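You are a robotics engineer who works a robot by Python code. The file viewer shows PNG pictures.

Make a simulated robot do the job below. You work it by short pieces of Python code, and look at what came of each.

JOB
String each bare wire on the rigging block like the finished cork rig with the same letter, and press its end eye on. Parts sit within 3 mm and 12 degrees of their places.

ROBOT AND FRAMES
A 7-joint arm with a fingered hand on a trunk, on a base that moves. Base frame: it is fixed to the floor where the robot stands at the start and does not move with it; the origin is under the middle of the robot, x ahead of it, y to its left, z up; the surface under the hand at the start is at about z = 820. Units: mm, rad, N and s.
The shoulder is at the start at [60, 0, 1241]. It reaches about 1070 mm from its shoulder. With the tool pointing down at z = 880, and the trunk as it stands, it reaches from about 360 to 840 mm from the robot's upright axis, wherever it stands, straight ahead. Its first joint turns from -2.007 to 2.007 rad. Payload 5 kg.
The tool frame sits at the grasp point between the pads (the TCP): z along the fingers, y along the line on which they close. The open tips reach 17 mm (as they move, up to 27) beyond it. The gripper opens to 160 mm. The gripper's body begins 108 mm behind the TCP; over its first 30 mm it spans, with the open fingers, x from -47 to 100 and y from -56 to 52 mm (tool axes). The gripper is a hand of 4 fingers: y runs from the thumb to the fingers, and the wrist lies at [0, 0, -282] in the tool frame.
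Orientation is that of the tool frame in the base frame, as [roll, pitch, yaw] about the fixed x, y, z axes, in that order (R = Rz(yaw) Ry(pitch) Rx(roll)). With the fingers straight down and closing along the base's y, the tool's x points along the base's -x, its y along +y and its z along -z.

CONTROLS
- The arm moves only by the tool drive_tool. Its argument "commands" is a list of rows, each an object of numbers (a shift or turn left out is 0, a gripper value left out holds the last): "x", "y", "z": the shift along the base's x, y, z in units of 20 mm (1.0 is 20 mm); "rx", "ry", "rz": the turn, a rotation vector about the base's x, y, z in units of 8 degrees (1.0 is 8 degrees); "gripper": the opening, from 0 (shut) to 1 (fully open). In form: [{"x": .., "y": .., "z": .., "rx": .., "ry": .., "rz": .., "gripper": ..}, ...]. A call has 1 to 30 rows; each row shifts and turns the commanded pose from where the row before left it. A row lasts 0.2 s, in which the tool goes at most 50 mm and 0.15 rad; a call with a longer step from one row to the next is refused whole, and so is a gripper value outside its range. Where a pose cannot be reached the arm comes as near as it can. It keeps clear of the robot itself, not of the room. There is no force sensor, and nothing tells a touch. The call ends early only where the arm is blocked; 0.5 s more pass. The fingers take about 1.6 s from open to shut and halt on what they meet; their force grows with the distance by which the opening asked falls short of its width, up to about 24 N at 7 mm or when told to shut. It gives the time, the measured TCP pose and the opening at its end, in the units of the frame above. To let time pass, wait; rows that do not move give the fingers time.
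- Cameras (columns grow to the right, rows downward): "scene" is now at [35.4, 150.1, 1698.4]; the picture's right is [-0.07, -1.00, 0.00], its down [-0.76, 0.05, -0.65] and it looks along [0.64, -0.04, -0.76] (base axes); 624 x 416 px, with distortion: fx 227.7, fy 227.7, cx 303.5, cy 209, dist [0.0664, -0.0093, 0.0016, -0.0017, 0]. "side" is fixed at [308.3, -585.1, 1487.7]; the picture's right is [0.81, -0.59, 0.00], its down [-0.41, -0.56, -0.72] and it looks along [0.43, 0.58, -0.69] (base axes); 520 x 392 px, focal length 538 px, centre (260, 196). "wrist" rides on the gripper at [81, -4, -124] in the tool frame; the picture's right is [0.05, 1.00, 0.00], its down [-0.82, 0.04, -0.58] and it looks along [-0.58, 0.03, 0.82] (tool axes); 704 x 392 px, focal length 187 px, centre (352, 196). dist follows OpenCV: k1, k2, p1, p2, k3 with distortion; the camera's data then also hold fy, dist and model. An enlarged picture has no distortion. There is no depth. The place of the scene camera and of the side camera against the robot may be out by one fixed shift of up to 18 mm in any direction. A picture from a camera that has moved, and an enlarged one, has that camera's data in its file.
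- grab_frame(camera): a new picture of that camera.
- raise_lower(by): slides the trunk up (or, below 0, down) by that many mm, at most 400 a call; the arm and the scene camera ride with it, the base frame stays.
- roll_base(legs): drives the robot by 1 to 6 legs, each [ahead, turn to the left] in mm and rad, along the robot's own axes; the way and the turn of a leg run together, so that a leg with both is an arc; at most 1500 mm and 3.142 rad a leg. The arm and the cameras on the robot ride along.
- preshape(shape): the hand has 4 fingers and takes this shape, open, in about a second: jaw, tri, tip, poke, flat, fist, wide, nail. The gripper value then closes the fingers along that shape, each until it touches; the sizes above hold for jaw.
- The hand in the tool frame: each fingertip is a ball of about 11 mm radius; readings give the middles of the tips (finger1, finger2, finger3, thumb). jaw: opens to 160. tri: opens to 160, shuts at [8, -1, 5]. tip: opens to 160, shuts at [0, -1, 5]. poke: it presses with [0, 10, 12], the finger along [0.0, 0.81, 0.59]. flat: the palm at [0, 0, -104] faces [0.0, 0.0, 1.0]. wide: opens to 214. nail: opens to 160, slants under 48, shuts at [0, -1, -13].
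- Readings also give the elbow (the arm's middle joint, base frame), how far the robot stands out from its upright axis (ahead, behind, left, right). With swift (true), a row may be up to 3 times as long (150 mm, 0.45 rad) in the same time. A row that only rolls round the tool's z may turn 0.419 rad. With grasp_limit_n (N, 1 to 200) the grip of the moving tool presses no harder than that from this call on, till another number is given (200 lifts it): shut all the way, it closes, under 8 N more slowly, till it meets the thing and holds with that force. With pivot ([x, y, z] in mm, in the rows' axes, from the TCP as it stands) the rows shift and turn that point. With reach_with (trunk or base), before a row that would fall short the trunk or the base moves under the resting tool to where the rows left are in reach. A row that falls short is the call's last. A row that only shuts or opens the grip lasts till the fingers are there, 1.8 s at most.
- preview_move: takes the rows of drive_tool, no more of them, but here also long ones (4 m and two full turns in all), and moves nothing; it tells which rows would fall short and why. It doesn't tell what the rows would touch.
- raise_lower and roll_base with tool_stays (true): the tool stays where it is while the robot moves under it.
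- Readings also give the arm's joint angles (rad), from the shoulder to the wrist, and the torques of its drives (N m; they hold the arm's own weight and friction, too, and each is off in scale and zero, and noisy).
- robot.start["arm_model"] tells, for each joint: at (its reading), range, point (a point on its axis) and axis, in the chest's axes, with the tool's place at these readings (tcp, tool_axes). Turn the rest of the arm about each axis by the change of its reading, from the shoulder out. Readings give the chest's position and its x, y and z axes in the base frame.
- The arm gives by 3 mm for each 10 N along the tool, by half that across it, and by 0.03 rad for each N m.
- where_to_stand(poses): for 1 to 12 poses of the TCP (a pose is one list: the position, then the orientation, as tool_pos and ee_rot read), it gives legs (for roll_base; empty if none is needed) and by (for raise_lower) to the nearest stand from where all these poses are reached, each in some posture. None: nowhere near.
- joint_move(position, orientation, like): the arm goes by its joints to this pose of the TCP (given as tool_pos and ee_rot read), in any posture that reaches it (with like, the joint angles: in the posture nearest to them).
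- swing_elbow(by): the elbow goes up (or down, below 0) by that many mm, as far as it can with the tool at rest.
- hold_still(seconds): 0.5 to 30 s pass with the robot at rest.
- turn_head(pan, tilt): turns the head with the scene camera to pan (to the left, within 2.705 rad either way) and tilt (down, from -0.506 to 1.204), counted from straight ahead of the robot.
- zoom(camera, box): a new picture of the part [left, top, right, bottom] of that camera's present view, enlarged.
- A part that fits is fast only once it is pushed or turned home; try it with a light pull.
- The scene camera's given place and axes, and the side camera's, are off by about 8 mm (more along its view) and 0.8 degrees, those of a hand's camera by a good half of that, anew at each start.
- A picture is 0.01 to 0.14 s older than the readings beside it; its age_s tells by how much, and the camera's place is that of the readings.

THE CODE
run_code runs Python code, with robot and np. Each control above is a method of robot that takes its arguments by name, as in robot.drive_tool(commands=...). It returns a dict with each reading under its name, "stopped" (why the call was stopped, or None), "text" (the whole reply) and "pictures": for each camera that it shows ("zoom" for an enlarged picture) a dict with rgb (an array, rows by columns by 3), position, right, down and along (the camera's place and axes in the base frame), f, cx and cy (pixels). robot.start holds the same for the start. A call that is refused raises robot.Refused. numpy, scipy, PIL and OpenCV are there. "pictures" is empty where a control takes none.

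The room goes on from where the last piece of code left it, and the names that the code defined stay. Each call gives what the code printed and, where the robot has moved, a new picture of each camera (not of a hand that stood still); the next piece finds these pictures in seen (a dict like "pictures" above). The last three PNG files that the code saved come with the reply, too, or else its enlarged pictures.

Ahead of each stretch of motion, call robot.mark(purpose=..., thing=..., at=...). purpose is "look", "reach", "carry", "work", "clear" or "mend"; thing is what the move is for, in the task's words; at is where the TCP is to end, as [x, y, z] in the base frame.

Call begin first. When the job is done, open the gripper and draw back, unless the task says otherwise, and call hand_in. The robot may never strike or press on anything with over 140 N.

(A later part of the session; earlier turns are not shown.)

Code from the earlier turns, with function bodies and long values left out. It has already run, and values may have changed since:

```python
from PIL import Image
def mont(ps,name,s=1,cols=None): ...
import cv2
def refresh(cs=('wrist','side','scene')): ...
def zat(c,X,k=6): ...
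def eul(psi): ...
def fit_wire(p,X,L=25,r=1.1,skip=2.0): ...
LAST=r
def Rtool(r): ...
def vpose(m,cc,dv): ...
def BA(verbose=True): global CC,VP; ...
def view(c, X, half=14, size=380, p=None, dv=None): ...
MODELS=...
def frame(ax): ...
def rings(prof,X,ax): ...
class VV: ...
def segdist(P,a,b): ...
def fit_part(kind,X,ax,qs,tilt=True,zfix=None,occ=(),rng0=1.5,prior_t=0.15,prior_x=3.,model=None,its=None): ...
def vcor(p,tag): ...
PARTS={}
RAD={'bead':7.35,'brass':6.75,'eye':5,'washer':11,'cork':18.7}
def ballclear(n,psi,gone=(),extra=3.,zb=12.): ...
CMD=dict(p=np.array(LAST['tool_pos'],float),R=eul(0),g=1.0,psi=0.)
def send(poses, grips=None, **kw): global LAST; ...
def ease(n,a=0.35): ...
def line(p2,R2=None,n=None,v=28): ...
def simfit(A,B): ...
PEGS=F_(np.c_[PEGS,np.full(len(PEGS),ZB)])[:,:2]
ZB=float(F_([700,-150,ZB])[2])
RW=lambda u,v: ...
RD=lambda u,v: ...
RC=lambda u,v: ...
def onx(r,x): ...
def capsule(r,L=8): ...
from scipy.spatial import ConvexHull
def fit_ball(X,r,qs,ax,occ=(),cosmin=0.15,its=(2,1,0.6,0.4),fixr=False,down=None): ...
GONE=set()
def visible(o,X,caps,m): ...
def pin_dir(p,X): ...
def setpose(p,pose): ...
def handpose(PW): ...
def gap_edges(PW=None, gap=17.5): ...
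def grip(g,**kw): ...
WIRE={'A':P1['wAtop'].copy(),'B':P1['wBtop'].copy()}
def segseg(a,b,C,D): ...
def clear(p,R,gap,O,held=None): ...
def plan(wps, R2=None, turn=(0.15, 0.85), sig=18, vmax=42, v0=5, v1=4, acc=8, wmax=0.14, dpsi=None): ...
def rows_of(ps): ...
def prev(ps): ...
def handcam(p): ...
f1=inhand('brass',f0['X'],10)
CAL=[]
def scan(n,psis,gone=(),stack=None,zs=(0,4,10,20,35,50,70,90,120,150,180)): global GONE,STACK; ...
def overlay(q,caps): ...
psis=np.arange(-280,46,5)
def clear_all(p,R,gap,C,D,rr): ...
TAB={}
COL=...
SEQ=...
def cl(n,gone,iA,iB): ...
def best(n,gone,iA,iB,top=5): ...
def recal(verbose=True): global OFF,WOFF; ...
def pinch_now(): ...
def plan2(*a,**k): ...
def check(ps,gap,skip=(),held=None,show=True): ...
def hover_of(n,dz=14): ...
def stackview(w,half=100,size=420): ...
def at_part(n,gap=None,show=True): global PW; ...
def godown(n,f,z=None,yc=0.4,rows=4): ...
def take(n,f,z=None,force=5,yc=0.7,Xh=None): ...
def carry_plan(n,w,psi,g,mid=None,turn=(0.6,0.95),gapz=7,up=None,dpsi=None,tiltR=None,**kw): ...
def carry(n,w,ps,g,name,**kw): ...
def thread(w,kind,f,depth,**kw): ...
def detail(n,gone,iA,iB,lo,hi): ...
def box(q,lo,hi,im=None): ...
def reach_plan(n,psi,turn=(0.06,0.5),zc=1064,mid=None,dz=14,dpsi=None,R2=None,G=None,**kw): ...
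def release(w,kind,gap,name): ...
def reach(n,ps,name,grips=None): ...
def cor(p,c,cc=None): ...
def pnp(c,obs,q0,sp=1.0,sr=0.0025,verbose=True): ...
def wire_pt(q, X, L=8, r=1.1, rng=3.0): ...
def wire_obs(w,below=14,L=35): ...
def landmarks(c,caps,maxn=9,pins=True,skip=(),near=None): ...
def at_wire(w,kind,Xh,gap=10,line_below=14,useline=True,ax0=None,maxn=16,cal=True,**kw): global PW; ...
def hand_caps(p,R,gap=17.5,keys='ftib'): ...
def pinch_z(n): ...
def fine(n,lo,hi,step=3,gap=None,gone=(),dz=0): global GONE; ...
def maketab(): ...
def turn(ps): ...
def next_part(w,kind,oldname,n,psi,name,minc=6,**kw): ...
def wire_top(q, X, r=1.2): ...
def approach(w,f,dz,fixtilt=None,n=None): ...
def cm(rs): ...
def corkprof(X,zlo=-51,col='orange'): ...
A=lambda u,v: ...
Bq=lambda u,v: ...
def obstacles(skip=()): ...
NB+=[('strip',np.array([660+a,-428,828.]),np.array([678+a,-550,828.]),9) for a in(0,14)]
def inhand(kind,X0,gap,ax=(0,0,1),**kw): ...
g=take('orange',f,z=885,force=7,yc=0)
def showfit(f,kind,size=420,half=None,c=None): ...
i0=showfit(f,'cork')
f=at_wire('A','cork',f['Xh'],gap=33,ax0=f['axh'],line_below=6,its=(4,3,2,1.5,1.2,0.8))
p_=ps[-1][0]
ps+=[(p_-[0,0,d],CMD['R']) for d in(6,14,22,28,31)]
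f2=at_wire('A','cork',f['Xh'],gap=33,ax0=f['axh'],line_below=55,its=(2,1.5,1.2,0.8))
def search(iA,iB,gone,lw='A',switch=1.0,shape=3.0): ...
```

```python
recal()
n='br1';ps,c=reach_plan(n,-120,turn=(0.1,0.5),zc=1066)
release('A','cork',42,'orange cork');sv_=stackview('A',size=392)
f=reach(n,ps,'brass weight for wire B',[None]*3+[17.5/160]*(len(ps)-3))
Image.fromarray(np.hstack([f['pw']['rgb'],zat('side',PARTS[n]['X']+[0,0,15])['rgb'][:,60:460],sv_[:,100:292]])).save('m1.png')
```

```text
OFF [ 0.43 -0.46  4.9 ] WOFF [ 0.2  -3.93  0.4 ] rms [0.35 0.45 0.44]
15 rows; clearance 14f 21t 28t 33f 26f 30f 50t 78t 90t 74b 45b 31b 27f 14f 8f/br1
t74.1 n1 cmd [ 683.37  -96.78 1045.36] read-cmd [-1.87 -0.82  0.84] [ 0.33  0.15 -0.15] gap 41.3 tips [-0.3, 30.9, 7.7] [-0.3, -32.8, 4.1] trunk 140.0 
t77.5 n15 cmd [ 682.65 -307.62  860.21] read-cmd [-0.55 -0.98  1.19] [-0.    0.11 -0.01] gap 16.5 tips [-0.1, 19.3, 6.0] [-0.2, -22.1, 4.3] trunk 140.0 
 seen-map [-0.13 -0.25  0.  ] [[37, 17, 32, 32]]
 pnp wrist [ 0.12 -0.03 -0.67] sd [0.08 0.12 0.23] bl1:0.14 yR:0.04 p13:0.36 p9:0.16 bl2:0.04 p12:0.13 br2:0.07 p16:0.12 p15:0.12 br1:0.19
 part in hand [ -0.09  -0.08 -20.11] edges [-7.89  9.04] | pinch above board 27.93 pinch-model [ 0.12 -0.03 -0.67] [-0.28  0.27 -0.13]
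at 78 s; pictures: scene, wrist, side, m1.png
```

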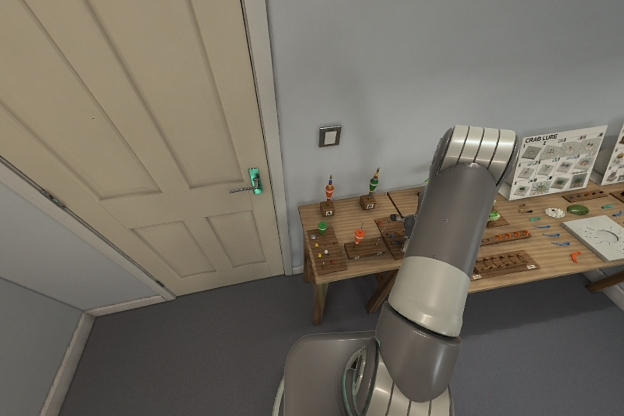

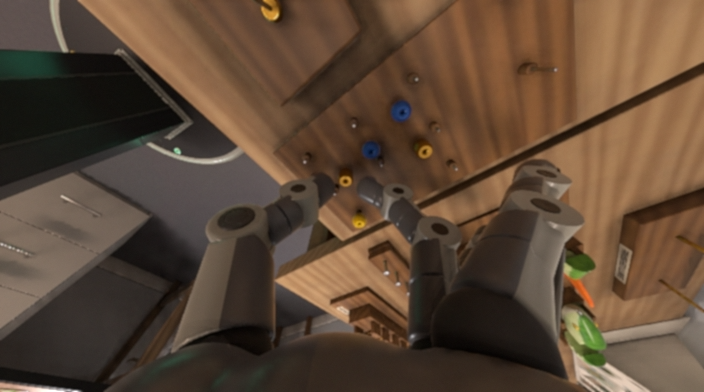

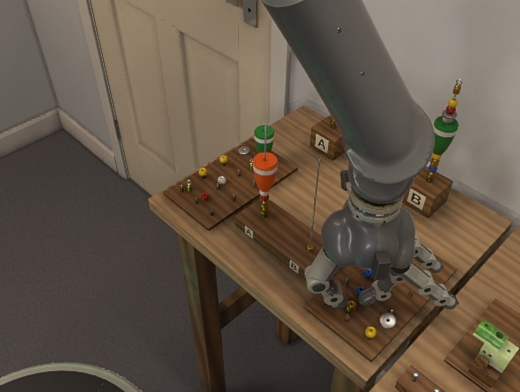

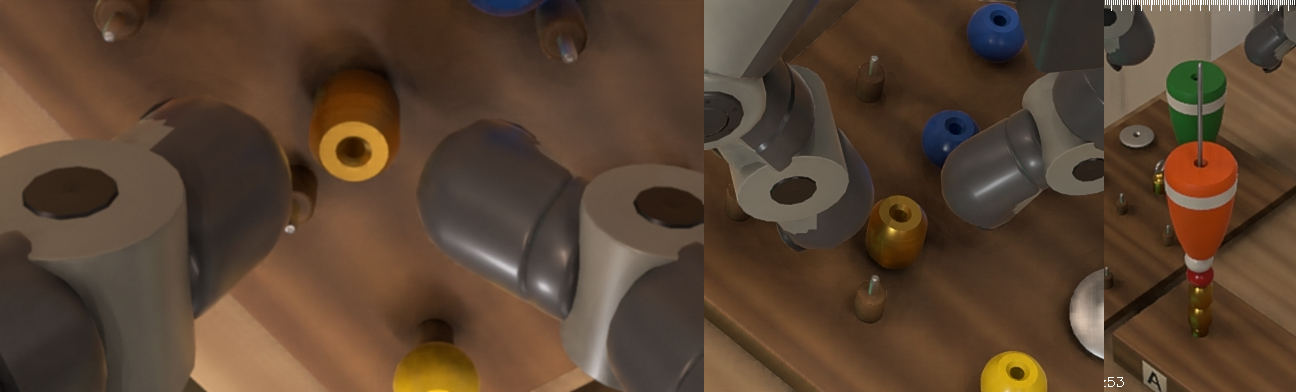

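```python
NB+=[('pin19',np.r_[PEGS[19],ZB+8],np.r_[PEGS[19],ZB+32],1.3),('pin18',np.r_[PEGS[18],ZB+8],np.r_[PEGS[18],ZB+32],1.3)]
def do_part(n,f,w,psi,name,z=None,force=5,yc=None,depth=8,gapz=12,**kw):
    global g,f1,f2
    k=PARTS[n]['kind'];f1=f2=None
    g=take(n,f,z=z,force=force,yc=f['yc']+0.1 if yc is None else yc);gi=g['ims']
    tips=np.array(LAST['fingertips'])[[1,3]];width=tips[0,1]-tips[1,1]-23.2
    if not(3<width<2*RAD[k]-1.2) or np.linalg.norm(g['X'][:2])>2.5 or np.degrees(np.arccos(g['ax'][2]))>10:
        print('grasp doubtful',width);mont(gi+[cv2.resize(g['p']['rgb'],(431,240))],'m1.png',1.3);return
    ps,c=carry_plan(n,w,psi,g,gapz=gapz,**{'turn':(0.55,0.92),**kw})
    if min(c[3:-1])[0]<6: print('path too close');mont(gi,'m1.png');return
    f1=carry(n,w,ps,g,name,line_below=6)
    if np.linalg.norm((f1['B']-WIRE[w])[:2])>4 or min(sum(s) for s in f1['stat'])<55 or np.degrees(np.arccos(f1['ax'][2]))>12: print('fit doubtful');return
    f2=thread(w,k,f1,depth)
    mont(gi+f1['ims'][:2]+f2['ims'][:2]+f2['ims'][3:],'m1.png',1.1)
do_part('br1',f,'B',-122,'brass weight',depth=9)
```

```text
t78.5 n4 cmd [ 681.95 -307.26  846.88] read-cmd [-1.15 -1.24  1.32] [-0.    0.11 -0.13] gap 16.5 tips [-0.1, 19.3, 6.0] [-0.2, -22.1, 4.3] trunk 140.0 
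t79.6 n1 cmd [ 681.95 -307.26  846.88] read-cmd [-1.25 -1.14  1.42] [-0.    0.11 -0.13] gap 9.4 tips [0.4, 15.2, 5.8] [-0.6, -16.4, 4.5] trunk 140.0 
 in hand [-0.92  1.13 -6.77] [ 0.95 -3.32] [[37, 16, 21, 31]]
13 rows; clearance 6t/pin10 11t/pin10 22t 29b 40b 66b 90t 89t 62t 42t 30h 19h 13h
t82.6 n13 cmd [ 697.36 -195.42 1058.41] read-cmd [-0.56 -0.58  0.29] [0.18 0.07 0.04] gap 9.5 tips [0.4, 15.2, 5.8] [-0.6, -16.4, 4.5] trunk 140.0 
 pnp wrist [0.21 0.23 0.27] sd [0.19 0.27 0.19] sBblue:0.14 redR2:0.07 bl2:0.01 bl1:0.05 br2:0.18 p5:0.29 p15:0.10 p12:0.10 p2:0.17 p9:0.03 p16:0.12 p1:0.25 p13:0.06 p17:0.15 LB0:0.04 LB1:0.04 LB2:0.04
 bottom-wiretop [ 0.07 -0.14 12.02] tilt [-2.3  1.5] | in hand [-0.72  1.3  -7.01] [ 0.29 -2.84] [[35, 16, 20, 31], [35, 24, 15, 28]] | wire in side 0.43 | rot [-0.24  0.26 -0.09]
t84.3 n7 cmd [ 697.38 -195.34 1037.49] read-cmd [-1.48 -1.56  0.11] [0.18 0.07 0.04] gap 9.5 tips [0.4, 15.2, 5.8] [-0.6, -16.4, 4.5] trunk 140.0 
 pnp wrist [ 0.55 -0.21 -0.25] sd [0.17 0.24 0.18] sBblue:0.12 redR2:0.08 bl2:0.02 bl1:0.07 br2:0.16 p5:0.26 p15:0.09 p12:0.12 p2:0.15 p9:0.06 p16:0.09 p1:0.18 p13:0.05 p17:0.14 LB0:0.05 LB1:0.05 LB2:0.06
 bottom-wiretop [ 0.11 -0.08 -9.3 ] tilt [-1.02  0.4 ] | in hand [-0.87  1.05 -6.88] [ 0.48 -1.2 ] [[26, 20, 20, 32], [38, 32, 20, 29]] | wire in side 0.04 | rot [-0.18  0.26 -0.11]
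at 84 s; pictures: scene, wrist, side, m1.png
```

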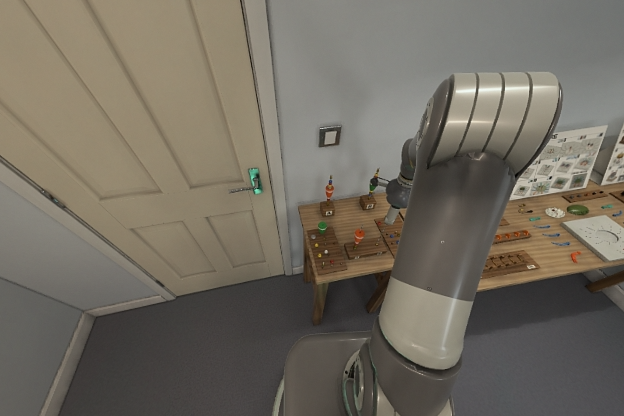

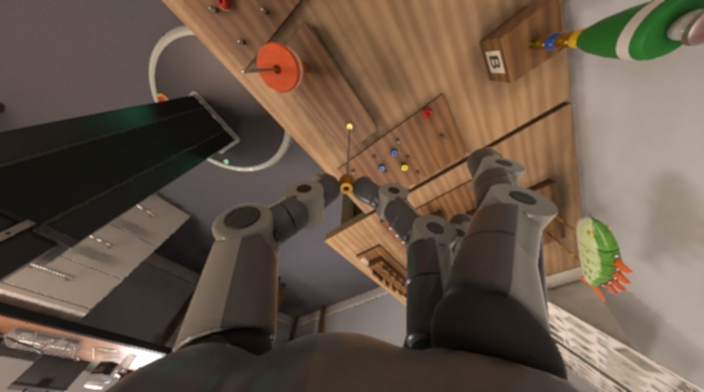

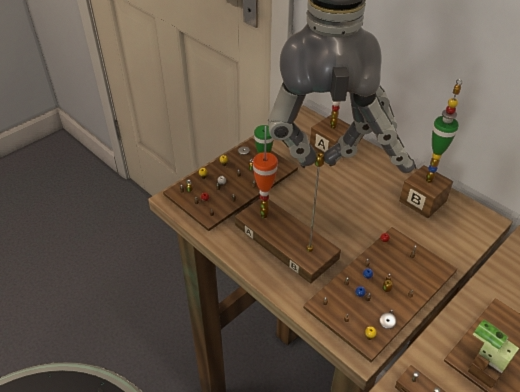

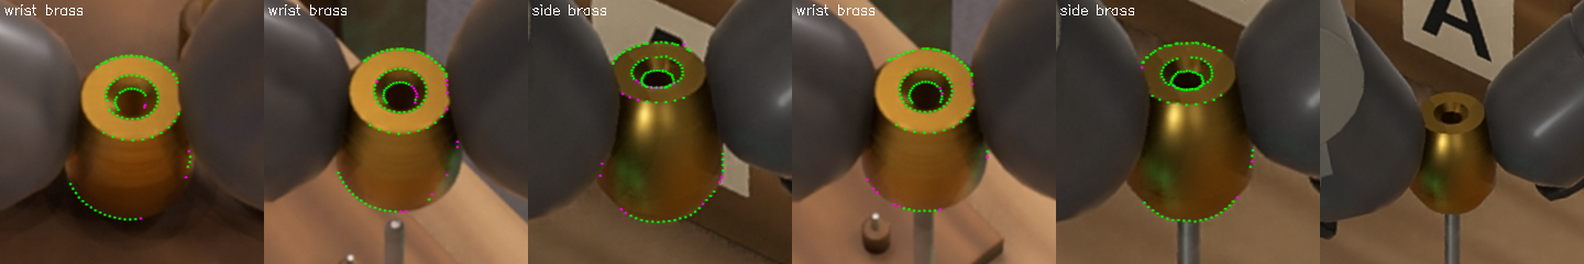

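```python
fine('bl1',-110,-59,4);fine('bl2',-178,-162,4);fine('bl2',-100,-80,5)
```

```text
bl1 -110.0 f-0.1/br2 t10.8/peg12 i0.7/pin19 b31.1/wireB
bl1 -106.0 f0.4/br2 t12.1/peg12 i-6.9/pin19 b25.0/wireB
bl1 -102.0 f1.3/br2 t13.4/peg12 i-8.1/pin19 b18.9/wireB
bl1 -98.0 f2.5/br2 t14.6/peg12 i-0.3/pin19 b12.9/wireB
bl1 -94.0 f3.8/br2 t14.1/peg13 i7.4/pin19 b7.2/wireB
bl1 -90.0 f3.9/bl2 t13.4/peg13 i8.8/redR2 b2.0/wireB
bl1 -86.0 f2.3/bl2 t12.7/peg13 i3.9/redR2 b-2.1/wireB
bl1 -82.0 f0.9/bl2 t11.9/peg13 i0.9/redR2 b-4.0/wireB
bl1 -78.0 f-0.2/bl2 t11.2/peg13 i-2.5/pin19 b-2.9/wireB
bl1 -74.0 f-0.8/bl2 t10.4/peg13 i-9.9/pin19 b0.8/wireB
bl1 -70.0 f-0.8/bl2 t9.6/peg13 i-4.7/pin19 b5.8/wireB
bl1 -66.0 f-0.9/bl2 t8.8/peg13 i2.9/pin19 b11.4/wireB
bl1 -62.0 f-1.0/bl2 t7.9/peg13 i10.3/pin19 b17.3/wireB
bl2 -178.0 f-4.1/br2 t2.3/peg15 i8.3/washR b33.4/wireB
bl2 -174.0 f-4.7/br2 t3.5/peg15 i12.1/washR b34.0/wireB
bl2 -170.0 f-4.9/br2 t4.7/peg15 i17.0/washR b34.8/wireB
bl2 -166.0 f-4.7/br2 t5.9/peg15 i21.9/washR b35.8/wireB
bl2 -162.0 f-4.1/br2 t7.1/peg15 i27.3/washR b36.9/wireB
bl2 -100.0 f7.2/peg15 t0.4/pin12 i19.1/pin19 b34.5/wireB
bl2 -95.0 f5.7/peg15 t-0.8/pin12 i13.2/pin19 b35.6/wireB
bl2 -90.0 f4.3/peg15 t0.8/pin12 i7.1/pin19 b30.0/wireB
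bl2 -85.0 f2.8/peg15 t0.6/bl1 i2.9/pin19 b22.6/wireB
bl2 -80.0 f1.4/peg15 t-1.0/bl1 i2.5/pin19 b14.9/wireB
at 84 s; pictures: none, as the robot has not moved
```

```python
recal()
f=next_part('B','brass','brass weight','bl1',-95.5,'blue bead for wire B',turn=(0.07,0.42))
Image.fromarray(view('side',np.r_[PEGS[19],ZB+20],25,300)).save('m2.png')
```

```text
OFF [ 0.46 -0.44  4.9 ] WOFF [ 0.24 -3.95  0.36] rms [0.34 0.42 0.44]
13 rows; clearance 9f/wireB 16f 24t 31t 50t 72t 83t 66b 32b 12b 9b/wireB 9b/wireB 6i/pin19
t85.6 n1 cmd [ 697.38 -195.34 1037.49] read-cmd [-1.68 -1.46  0.61] [0.18 0.07 0.04] gap 18.1 tips [-0.1, 20.9, 6.0] [0.3, -22.2, 3.4] trunk 140.0 
t88.7 n13 cmd [ 713.31 -295.46  860.24] read-cmd [-0.61  0.16  0.46] [-0.   -0.03  0.01] gap 18.2 tips [-0.1, 20.9, 6.0] [0.3, -22.2, 3.4] trunk 140.0 
 seen-map [ 0.07  0.11 -0.  ] [[62, 21, 32, 32]]
 pnp wrist [-0.53 -0.63  0.34] sd [0.09 0.11 0.16] p13:0.13 bl2:0.05 p12:0.22 yR:0.03 p16:0.22 p9:0.30 p15:0.13 redR2:0.02 bl1:0.08
 part in hand [ -0.78   0.46 -22.85] edges [1.95 9.8 ] | pinch above board 28.94 pinch-model [-0.53 -0.63  0.34] [-0.26  0.    0.03]
at 89 s; pictures: scene, wrist, side, m1.png, m2.png
```

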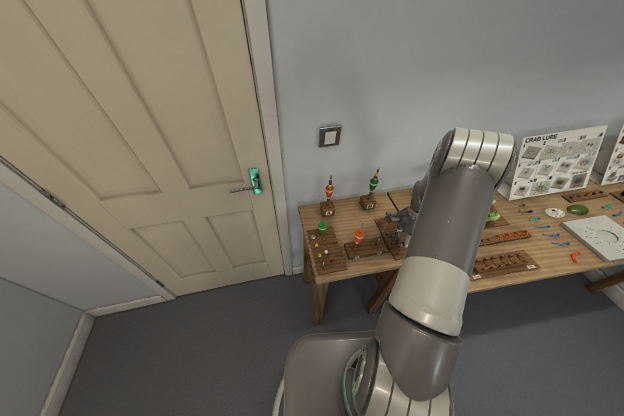

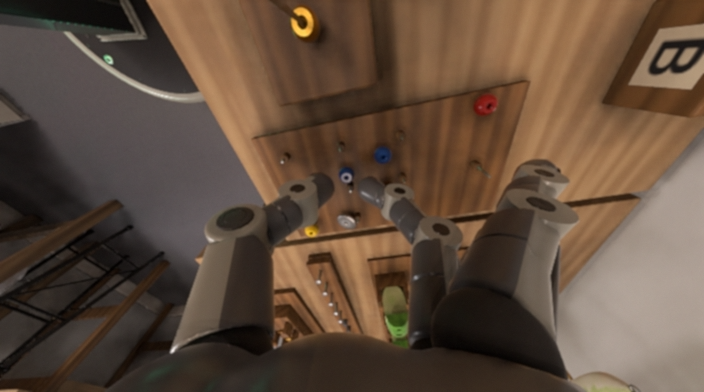

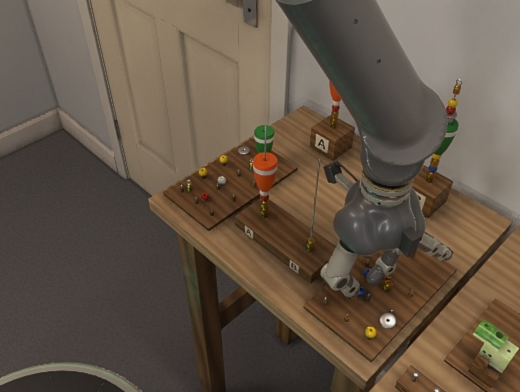

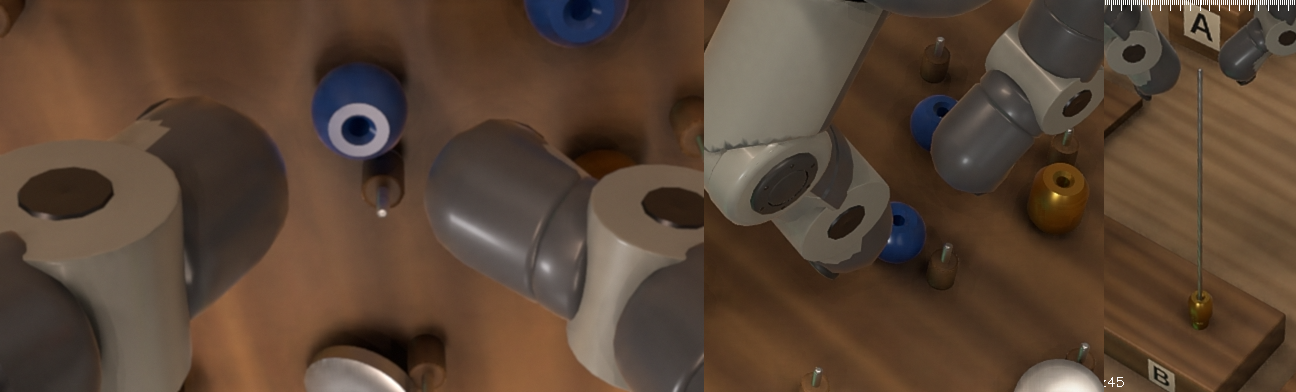

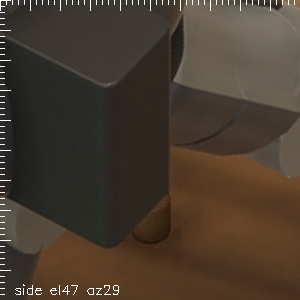

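```python
do_part('bl1',f,'B',-122,'blue bead',z=ZB+14.3,force=3,yc=0.5);print(LAST['fingertips'])
```

```text
t89.8 n4 cmd [ 713.35 -294.78  845.6 ] read-cmd [-1.55  0.38  1.6 ] [-0.   -0.03  0.01] gap 18.4 tips [-0.1, 20.9, 6.0] [0.3, -22.2, 3.4] trunk 140.0 
t90.9 n1 cmd [ 713.35 -294.78  845.6 ] read-cmd [-1.55  0.08  1.8 ] [-0.   -0.03  0.01] gap 6.8 tips [0.6, 14.3, 6.6] [0.1, -17.2, 4.4] trunk 140.0 
 in hand [ 0.06 -0.2  -8.58] [ 0.72 -0.33] [[28, 14, 30, 15]]
13 rows; clearance 4h/peg13 6i/pin19 9b/wireB 10b/wireB 27b 61b 82t 80t 59t 39t 29h 16h 11h/wireB
t94.0 n13 cmd [ 699.33 -195.48 1058.32] read-cmd [-1.83 -0.12  1.98] [-0.21  0.31  0.04] gap 6.5 tips [0.6, 14.3, 6.6] [0.0, -16.2, 3.4] trunk 140.0 
 pnp wrist [-0.56 -0.14  0.79] sd [0.2  0.27 0.2 ] sBblue:0.14 redR2:0.10 bl2:0.08 br2:0.23 p5:0.28 p15:0.14 p12:0.06 p2:0.18 p9:0.09 p16:0.16 p1:0.20 p13:0.10 p17:0.17 LB0:0.02 LB1:0.06 LB2:0.03
 bottom-wiretop [-0.91 -0.65 12.24] tilt [2.01 0.38] | in hand [ 0.34 -0.02 -9.14] [-0.69  1.39] [[38, 31, 25, 10], [27, 31, 29, 14]] | wire in side 0.43 | rot [-0.54  0.46 -0.15]
t95.7 n6 cmd [ 700.17 -194.84 1038.18] read-cmd [-0.87 -0.96  1.12] [-0.12  0.25  0.04] gap 6.2 tips [0.6, 14.3, 6.6] [0.0, -16.2, 3.4] trunk 140.0 
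 pnp wrist [-0.91 -0.26  0.72] sd [0.18 0.24 0.19] sBblue:0.07 redR2:0.06 bl2:0.09 br2:0.15 p5:0.18 p15:0.12 p12:0.11 p2:0.10 p9:0.04 p16:0.14 p1:0.15 p13:0.12 p17:0.17 LB0:0.09 LB1:0.02 LB2:0.02
 bottom-wiretop [-0.51 -0.15 -8.36] tilt [ 1.72 -0.36] | in hand [ 0.48 -0.07 -9.54] [0.1  1.51] [[27, 30, 20, 9], [35, 32, 29, 13]] | wire in side 0.04 | rot [-0.53  0.49 -0.12]
[[29.7, 111.2, -3.3], [0.6, 14.3, 6.6], [-29.7, 110.0, -3.7], [0.0, -16.2, 3.4]]
at 96 s; pictures: scene, wrist, side, m1.png
```

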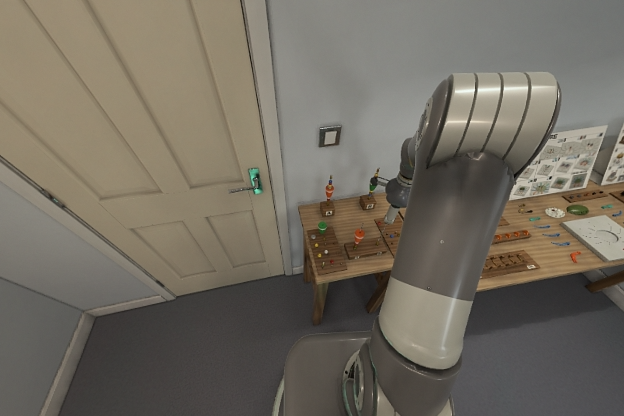

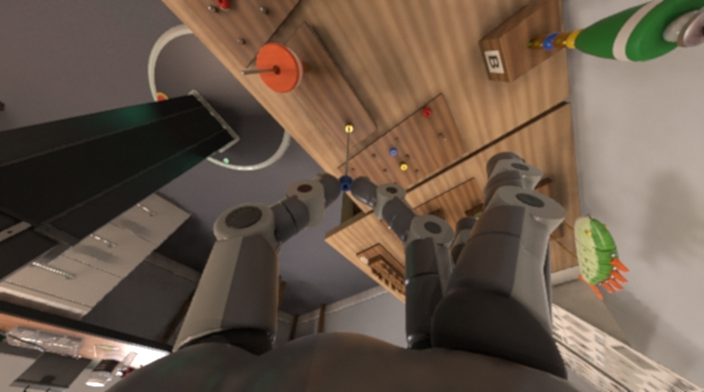

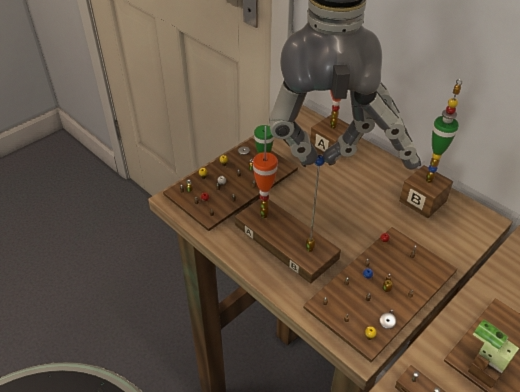

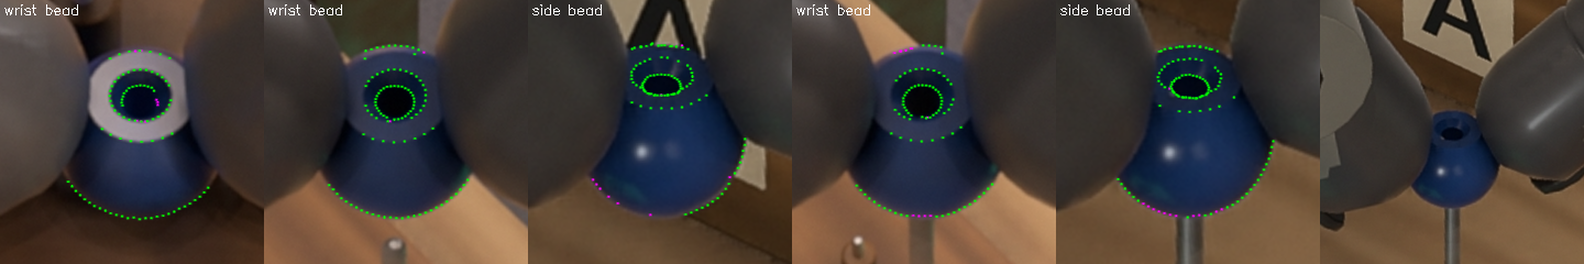

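```python
fine('br2',-128,-112,4);recal()
_at_part=at_part
def at_part(n,gap=None):
    f=_at_part(n,gap)
    if not -0.8<f['yc']<1.2: f['yc']=0.4
    return f
f=next_part('B','bead','blue bead','br2',-121,'second brass weight for wire B',turn=(0.07,0.42))
```

```text
br2 -128.0 f2.7/peg17 t5.5/bl2 i23.7/lure2 b66.9/wireB
br2 -124.0 f4.0/peg17 t5.3/peg13 i27.9/lure2 b66.7/wireB
br2 -120.0 f5.5/peg17 t4.2/peg13 i33.1/pin19 b66.6/wireB
br2 -116.0 f6.7/peg16 t3.1/peg13 i27.7/pin19 b66.7/wireB
br2 -112.0 f5.7/peg16 t1.7/peg13 i22.4/pin19 b67.0/wireB
 OFF [ 0.38 -0.47  4.9 ] WOFF [ 0.17 -3.96  0.44] rms [0.39 0.41 0.46]
13 rows; clearance 10t/wireB 16t 22t 26t 46t 75t 78t 70t 70t 47f 27f 14f 8f/br2
t97.2 n1 cmd [ 700.17 -194.84 1038.18] read-cmd [-0.87 -0.96  1.12] [-0.21  0.31  0.04] gap 17.7 tips [-0.3, 18.4, 5.9] [-0.4, -21.3, 5.6] trunk 140.0 
t100.1 n13 cmd [ 751.59 -312.8   860.16] read-cmd [-0.09 -2.1   1.14] [-0.02 -0.03  0.07] gap 19.1 tips [-0.3, 18.4, 5.9] [0.0, -20.5, 4.1] trunk 140.0 
 seen-map [-0.07 -0.08  0.  ] [[42, 18, 32, 32]]
 pnp wrist [-0.07 -1.2  -0.05] sd [0.09 0.09 0.18] p16:0.14 bl2:0.12 yR:0.04 p15:0.20 redR2:0.01 p12:0.24 p9:0.17 br2:0.06
 part in hand [ -1.23  -0.57 -20.53] edges [-8.04  9.4 ] | pinch above board 28.55 pinch-model [-0.07 -1.2  -0.05] [-0.42  0.2   0.03]
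at 100 s; pictures: scene, wrist, side, m1.png
```

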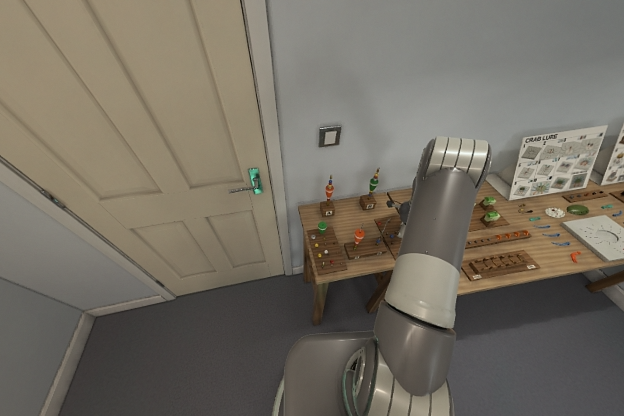

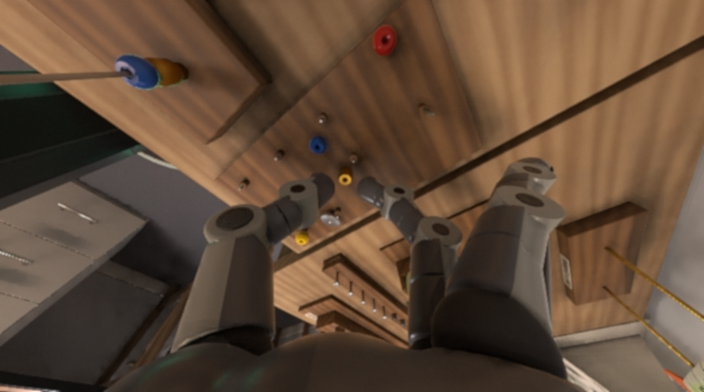

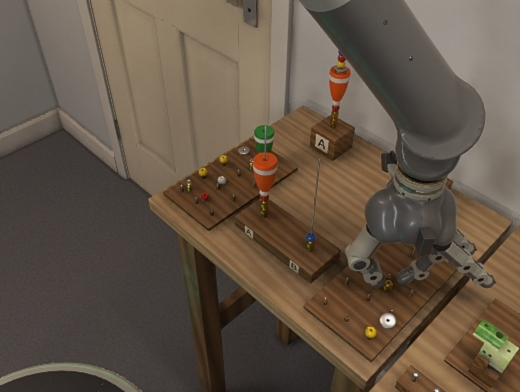

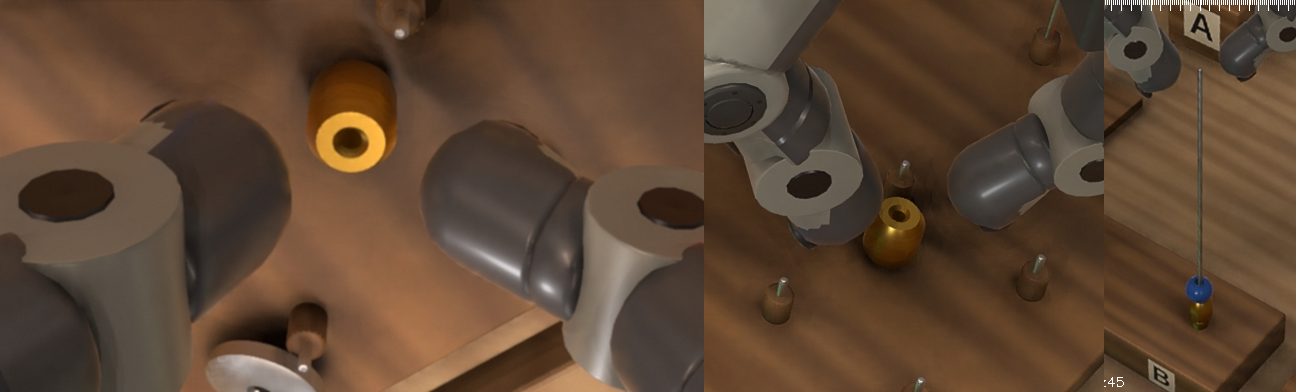

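```python
do_part('br2',f,'B',-130,'second brass weight',depth=9,force=4)
```

```text
t101.2 n4 cmd [ 751.   -311.2   846.21] read-cmd [-1.2  -0.4   0.19] [-0.08 -0.13  0.07] gap 19.1 tips [-0.3, 18.4, 5.9] [0.0, -20.5, 4.1] trunk 140.0 
t102.3 n1 cmd [ 751.   -311.2   846.21] read-cmd [-1.3  -0.4   0.49] [-0.08 -0.13 -0.04] gap 10.9 tips [-0.5, 14.9, 6.1] [0.2, -18.2, 4.0] trunk 140.0 
 in hand [-0.5   0.56 -6.02] [ 1.08 -3.52] [[39, 19, 22, 32]]
13 rows; clearance 7f/pin16 11f/pin16 23f 43t 70t 70t 76t 84t 55t 35t 27t 19h 13h
t105.3 n13 cmd [ 698.03 -195.17 1057.61] read-cmd [-1.63 -0.33  0.59] [-0.15  0.    0.25] gap 10.5 tips [-0.5, 14.9, 6.1] [-0.5, -16.7, 3.5] trunk 140.0 
 pnp wrist [-0.43 -0.44  0.14] sd [0.29 0.33 0.17] redR2:0.05 bl2:0.03 redL:0.09 p15:0.15 p5:0.23 p12:0.09 p2:0.18 p16:0.07 p9:0.07 p13:0.05 p1:0.18 p17:0.11 p0:0.20 LB0:0.09 LB1:1.80 LB2:0.06
 bottom-wiretop [-0.41 -0.95 11.48] tilt [-3.49  2.94] | in hand [-0.33  0.75 -6.69] [ 0.49 -4.53] [[31, 21, 23, 32], [39, 28, 25, 30]] | wire in side 0.43 | rot [-0.42  0.31  0.17]
t107.0 n7 cmd [ 699.64 -195.22 1037.24] read-cmd [-2.34 -0.98  0.96] [ 0.16 -0.15 -0.15] gap 10.7 tips [0.7, 16.1, 5.2] [-0.1, -16.9, 3.4] trunk 140.0 
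 pnp wrist [-0.26 -0.3   0.5 ] sd [0.31 0.27 0.17] redR2:0.03 bl2:0.09 redL:0.08 p15:0.14 p12:0.12 p5:0.25 p16:0.17 p13:0.14 p2:0.18 p17:0.19 p1:0.18 p0:0.14 LB0:0.00 LB1:0.02 LB2:0.00
 bottom-wiretop [ 0.11  0.56 -8.06] tilt [ 3.76 -3.59] | in hand [-0.52  1.12 -6.2 ] [0.32 0.58] [[30, 20, 25, 32], [41, 24, 23, 29]] | wire in side 0.01 | rot [ 0.01  0.04 -0.24]
at 107 s; pictures: scene, wrist, side, m1.png
```

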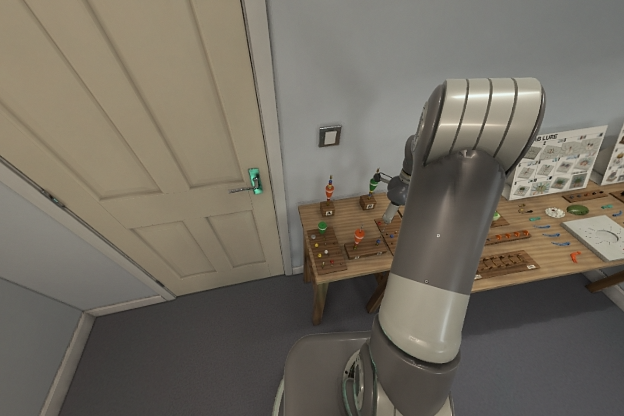

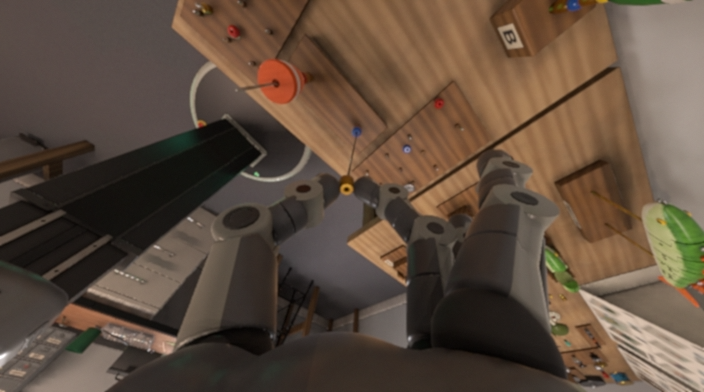

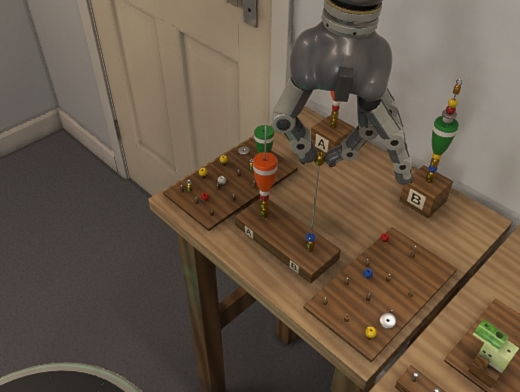

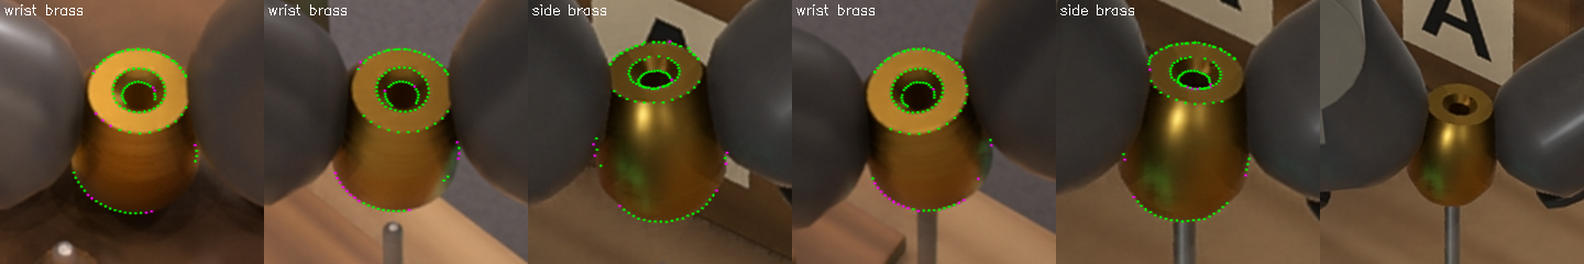

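```python
fine('yR',-150,-110,5);fine('yL1',-185,-165,5);fine('yL2',-130,-110,10)
```

```text
yR -150.0 f16.0/washR t7.4/peg10 i-12.3/lure1 b101.2/wireB
yR -145.0 f14.5/washR t9.1/peg10 i-4.8/lure1 b101.6/wireB
yR -140.0 f13.0/washR t10.5/peg10 i5.0/lure1 b95.6/wireB
yR -135.0 f11.6/washR t12.1/peg10 i-3.2/lure1 b88.4/wireB
yR -130.0 f10.0/washR t13.7/peg10 i-11.3/lure1 b81.7/wireB
yR -125.0 f8.4/washR t15.5/peg10 i-14.2/lure1 b75.4/wireB
yR -120.0 f7.0/washR t17.2/peg10 i-9.5/lure1 b69.8/wireB
yR -115.0 f5.6/washR t19.0/peg10 i-0.7/lure1 b65.1/wireB
yR -110.0 f4.6/washR t20.9/peg10 i9.4/lure1 b61.4/wireB
yL1 -185.0 f6.2/pin4 t29.8/yL2 i0.2/corkA b65.6/green
yL1 -180.0 f5.1/pin4 t31.6/yL2 i3.0/corkA b66.9/green
yL1 -175.0 f4.3/wh1 t30.6/eye1 i5.2/block b68.9/green
yL1 -170.0 f2.4/wh1 t29.1/eye1 i6.0/block b71.6/green
yL1 -165.0 f1.0/wh1 t27.5/eye1 i4.8/corkA b75.0/green
yL2 -130.0 f0.7/green t19.0/yL1 i-16.6/green b59.2/green
yL2 -120.0 f-3.8/green t15.3/yL1 i-8.1/green b60.8/green
yL2 -110.0 f-4.4/green t11.8/yL1 i-4.9/green b61.3/green
at 107 s; pictures: none, as the robot has not moved
```

```python
_approach=approach
def approach(w,f,dz,fixtilt=None,n=None):
    if fixtilt is None: fixtilt=np.degrees(np.arccos(f['ax'][2]))>6.5
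    return _approach(w,f,dz,fixtilt,n)
recal()
f=next_part('B','brass','second brass weight','yR',-108,'yellow bead for wire B',turn=(0.07,0.45))
```

```text
OFF [ 0.33 -0.44  4.9 ] WOFF [ 0.13 -4.01  0.47] rms [0.38 0.45 0.45]
14 rows; clearance 10f/wireB 15f 26t 34t 56t 87t 120t 108i 71i 39i 21i 14i 13f 7f/yR
t108.3 n1 cmd [ 699.64 -195.22 1037.24] read-cmd [-2.44 -1.08  1.26] [ 0.09 -0.24 -0.15] gap 17.6 tips [0.5, 18.9, 7.2] [0.0, -21.4, 3.9] trunk 140.0 
t111.5 n14 cmd [ 672.48 -356.01  862.36] read-cmd [-0.88 -0.89  1.54] [-0.14 -0.05 -0.04] gap 17.4 tips [0.5, 18.9, 7.2] [0.5, -22.2, 3.6] trunk 140.0 
 seen-map [0.23 0.16 0.  ] [[88, 27, 29, 25]]
 pnp wrist [-0.44 -0.63  0.23] sd [0.11 0.12 0.25] p10:0.19 bl2:0.02 p13:0.11 p9:0.17 p12:0.07 p17:0.06 p16:0.07 yR:0.06
 part in hand [ -0.84   0.2  -17.03] edges [13.65  9.71] | pinch above board 31.06 pinch-model [-0.44 -0.63  0.23] [-0.35  0.03 -0.05]
at 112 s; pictures: scene, wrist, side, m1.png
```

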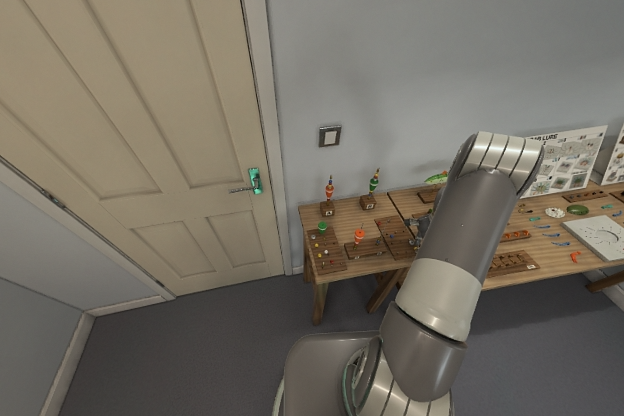

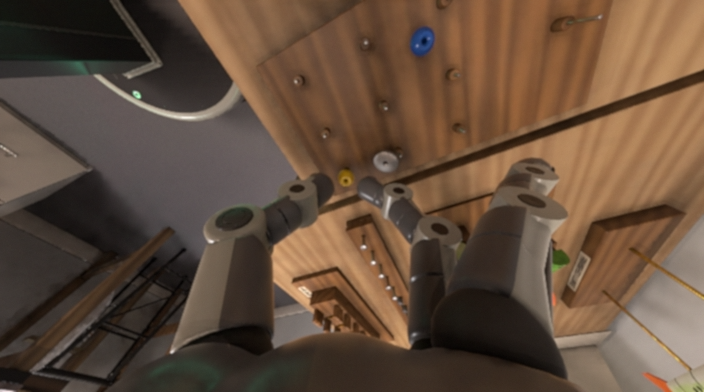

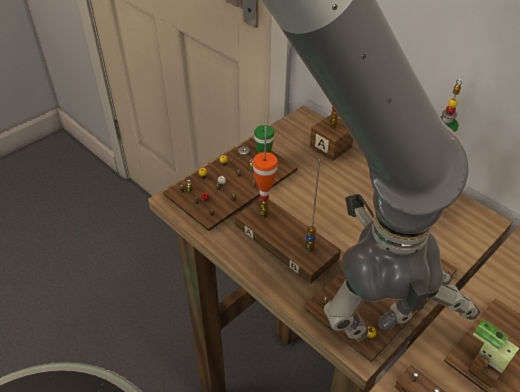

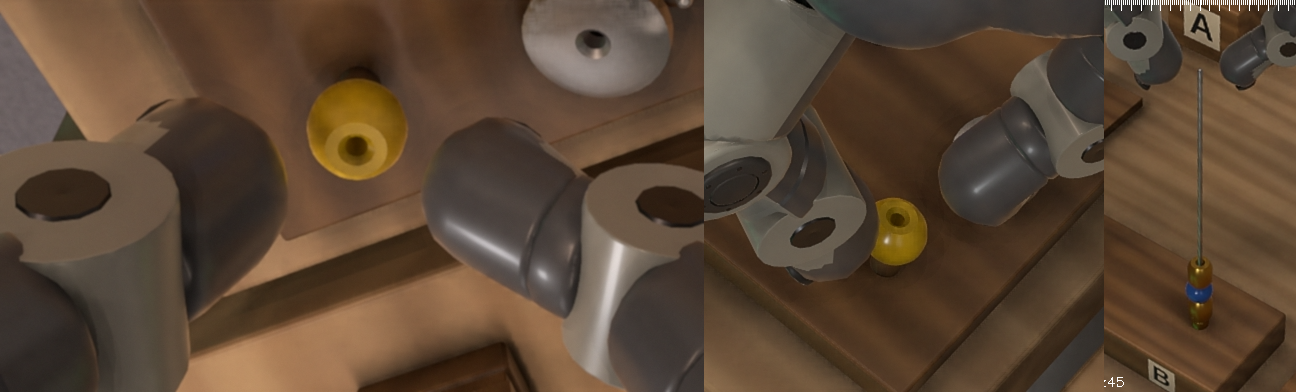

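```python
do_part('yR',f,'B',-130,'yellow bead',force=4,v0=3)
```

```text
t112.8 n4 cmd [ 672.45 -355.23  848.13] read-cmd [-1.15  0.13  2.17] [-0.14 -0.05 -0.04] gap 17.4 tips [0.5, 18.9, 7.2] [0.5, -22.2, 3.6] trunk 140.0 
t113.9 n1 cmd [ 672.45 -355.23  848.13] read-cmd [-0.85 -0.17  2.17] [-0.17 -0.16 -0.04] gap 10.5 tips [0.2, 15.4, 7.6] [0.2, -18.9, 4.4] trunk 140.0 
 in hand [-0.19 -0.06 -2.94] [-0.    0.31] [[48, 28, 27, 20]]
14 rows; clearance 8f/washR 13i 14i 17i 30i 57i 93i 131i 94t 61t 38t 26t 16h 11h/wireB
t117.2 n14 cmd [ 699.25 -195.44 1052.57] read-cmd [-1.55 -0.36  1.23] [0.13 0.16 0.31] gap 10.1 tips [-0.3, 15.2, 5.9] [0.2, -18.9, 4.4] trunk 140.0 
 pnp wrist [-1.24 -0.05  0.4 ] sd [0.28 0.32 0.17] redR2:0.03 bl2:0.08 redL:0.10 p15:0.17 p5:0.27 p12:0.12 p2:0.18 p16:0.16 p9:0.08 p13:0.08 p1:0.16 p17:0.13 p0:0.17 LB0:0.06 LB1:0.13 LB2:0.03
 bottom-wiretop [-1.63 -0.   11.93] tilt [ 0.51 -0.09] | in hand [-0.02 -0.36 -3.41] [-0.02  0.24] [[42, 32, 23, 14], [43, 32, 28, 28]] | wire in side 0.46 | rot [-0.05  0.31  0.17]
t118.8 n6 cmd [ 700.87 -195.43 1032.74] read-cmd [-1.87  0.13  1.06] [0.22 0.08 0.31] gap 10.1 tips [-0.3, 15.2, 5.9] [0.2, -18.9, 4.4] trunk 140.0 
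 pnp wrist [-0.71  0.04  1.18] sd [0.27 0.29 0.18] redR2:0.10 bl2:0.40 redL:0.09 p15:0.16 p5:0.27 p12:0.11 p2:0.22 p16:0.15 p9:0.05 p13:0.09 p1:0.23 p17:0.11 LB0:0.00 LB1:0.05 LB2:0.02
 bottom-wiretop [ 0.24  0.06 -7.27] tilt [ 1.18 -0.46] | in hand [ 0.17 -0.47 -3.56] [-0.19  1.02] [[44, 32, 23, 12], [32, 32, 28, 28]] | wire in side 0.04 | rot [-0.05  0.28  0.21]
at 119 s; pictures: scene, wrist, side, m1.png
```

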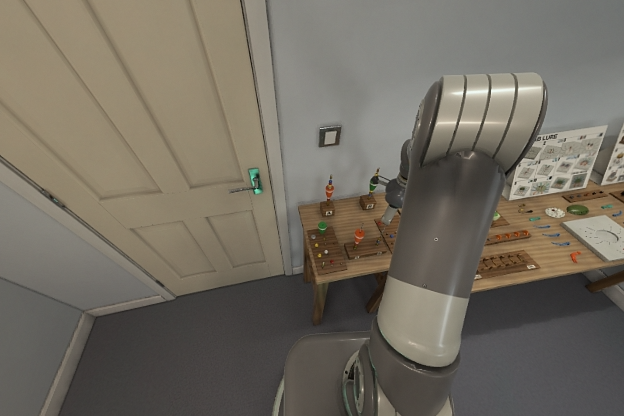

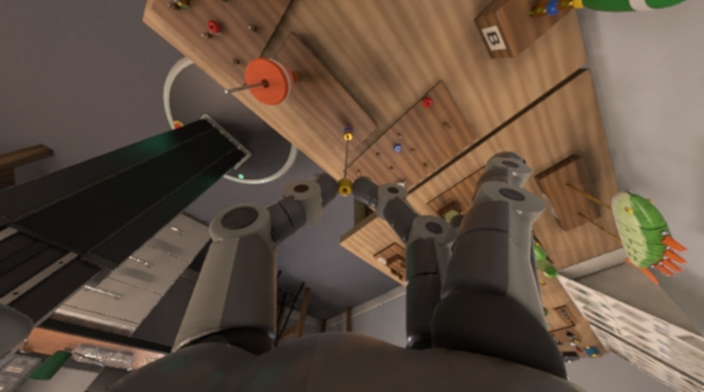

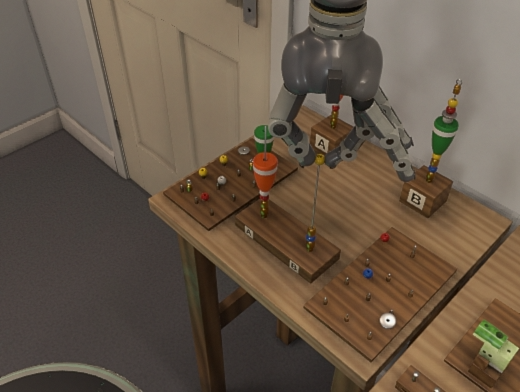

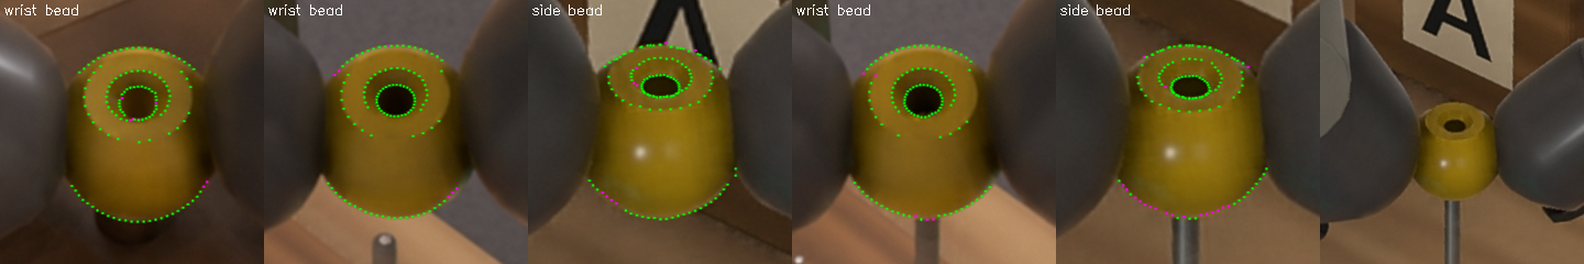

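```python
recal();fine('green',-155,-135,10)
Xg=PARTS['green']['X']
f=next_part('B','bead','yellow bead','green',-148,'green cork for wire B',turn=(0.07,0.45),dz=20,mid=[np.r_[Xg[:2]+[-15,-35],1064],np.r_[Xg[:2],1000]],sig=18,minc=7)
```

```text
OFF [ 0.27 -0.46  4.9 ] WOFF [ 0.06 -4.    0.53] rms [0.45 0.44 0.48]
green -155.0 f28.9/pin18 t29.7/pin18 i34.3/sAblue b63.5/sAblue
green -145.0 f28.9/pin18 t29.7/pin18 i19.1/sAblue b64.8/sAblue
green -135.0 f28.9/pin18 t29.7/pin18 i4.4/sAblue b65.3/sAblue
14 rows; clearance 20t 23t 30f 31t 26t 36t 70t 69i 45i 31i 28i 21f 10f/green 6f/green
t120.5 n1 cmd [ 700.87 -195.43 1032.74] read-cmd [-1.77  0.13  0.86] [0.22 0.08 0.31] gap 41.2 tips [-0.3, 31.4, 5.6] [0.2, -34.0, 3.9] trunk 140.0 
t123.7 n14 cmd [781.86  34.27 910.47] read-cmd [-1.66  0.73  1.33] [-0.09  0.08 -0.26] gap 41.5 tips [-0.3, 31.4, 5.6] [0.2, -34.0, 3.9] trunk 140.0 
 seen-map [0.43 0.45 0.  ] [[41, 31, 24, 32]]
 pnp wrist [ 0.19  1.02 -0.05] sd [0.14 0.14 0.16] p7:0.27 sAred0:0.06 redL:0.08 p8:0.24 p4:0.20 p5:0.16 p1:0.18 p2:0.10 green:0.43
 part in hand [  0.57   0.85 -20.95] edges [18.93 20.91] | pinch above board 78.95 pinch-model [ 0.19  1.02 -0.05] [ 0.03  0.43 -0.2 ]
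at 124 s; pictures: scene, wrist, side, m1.png
```

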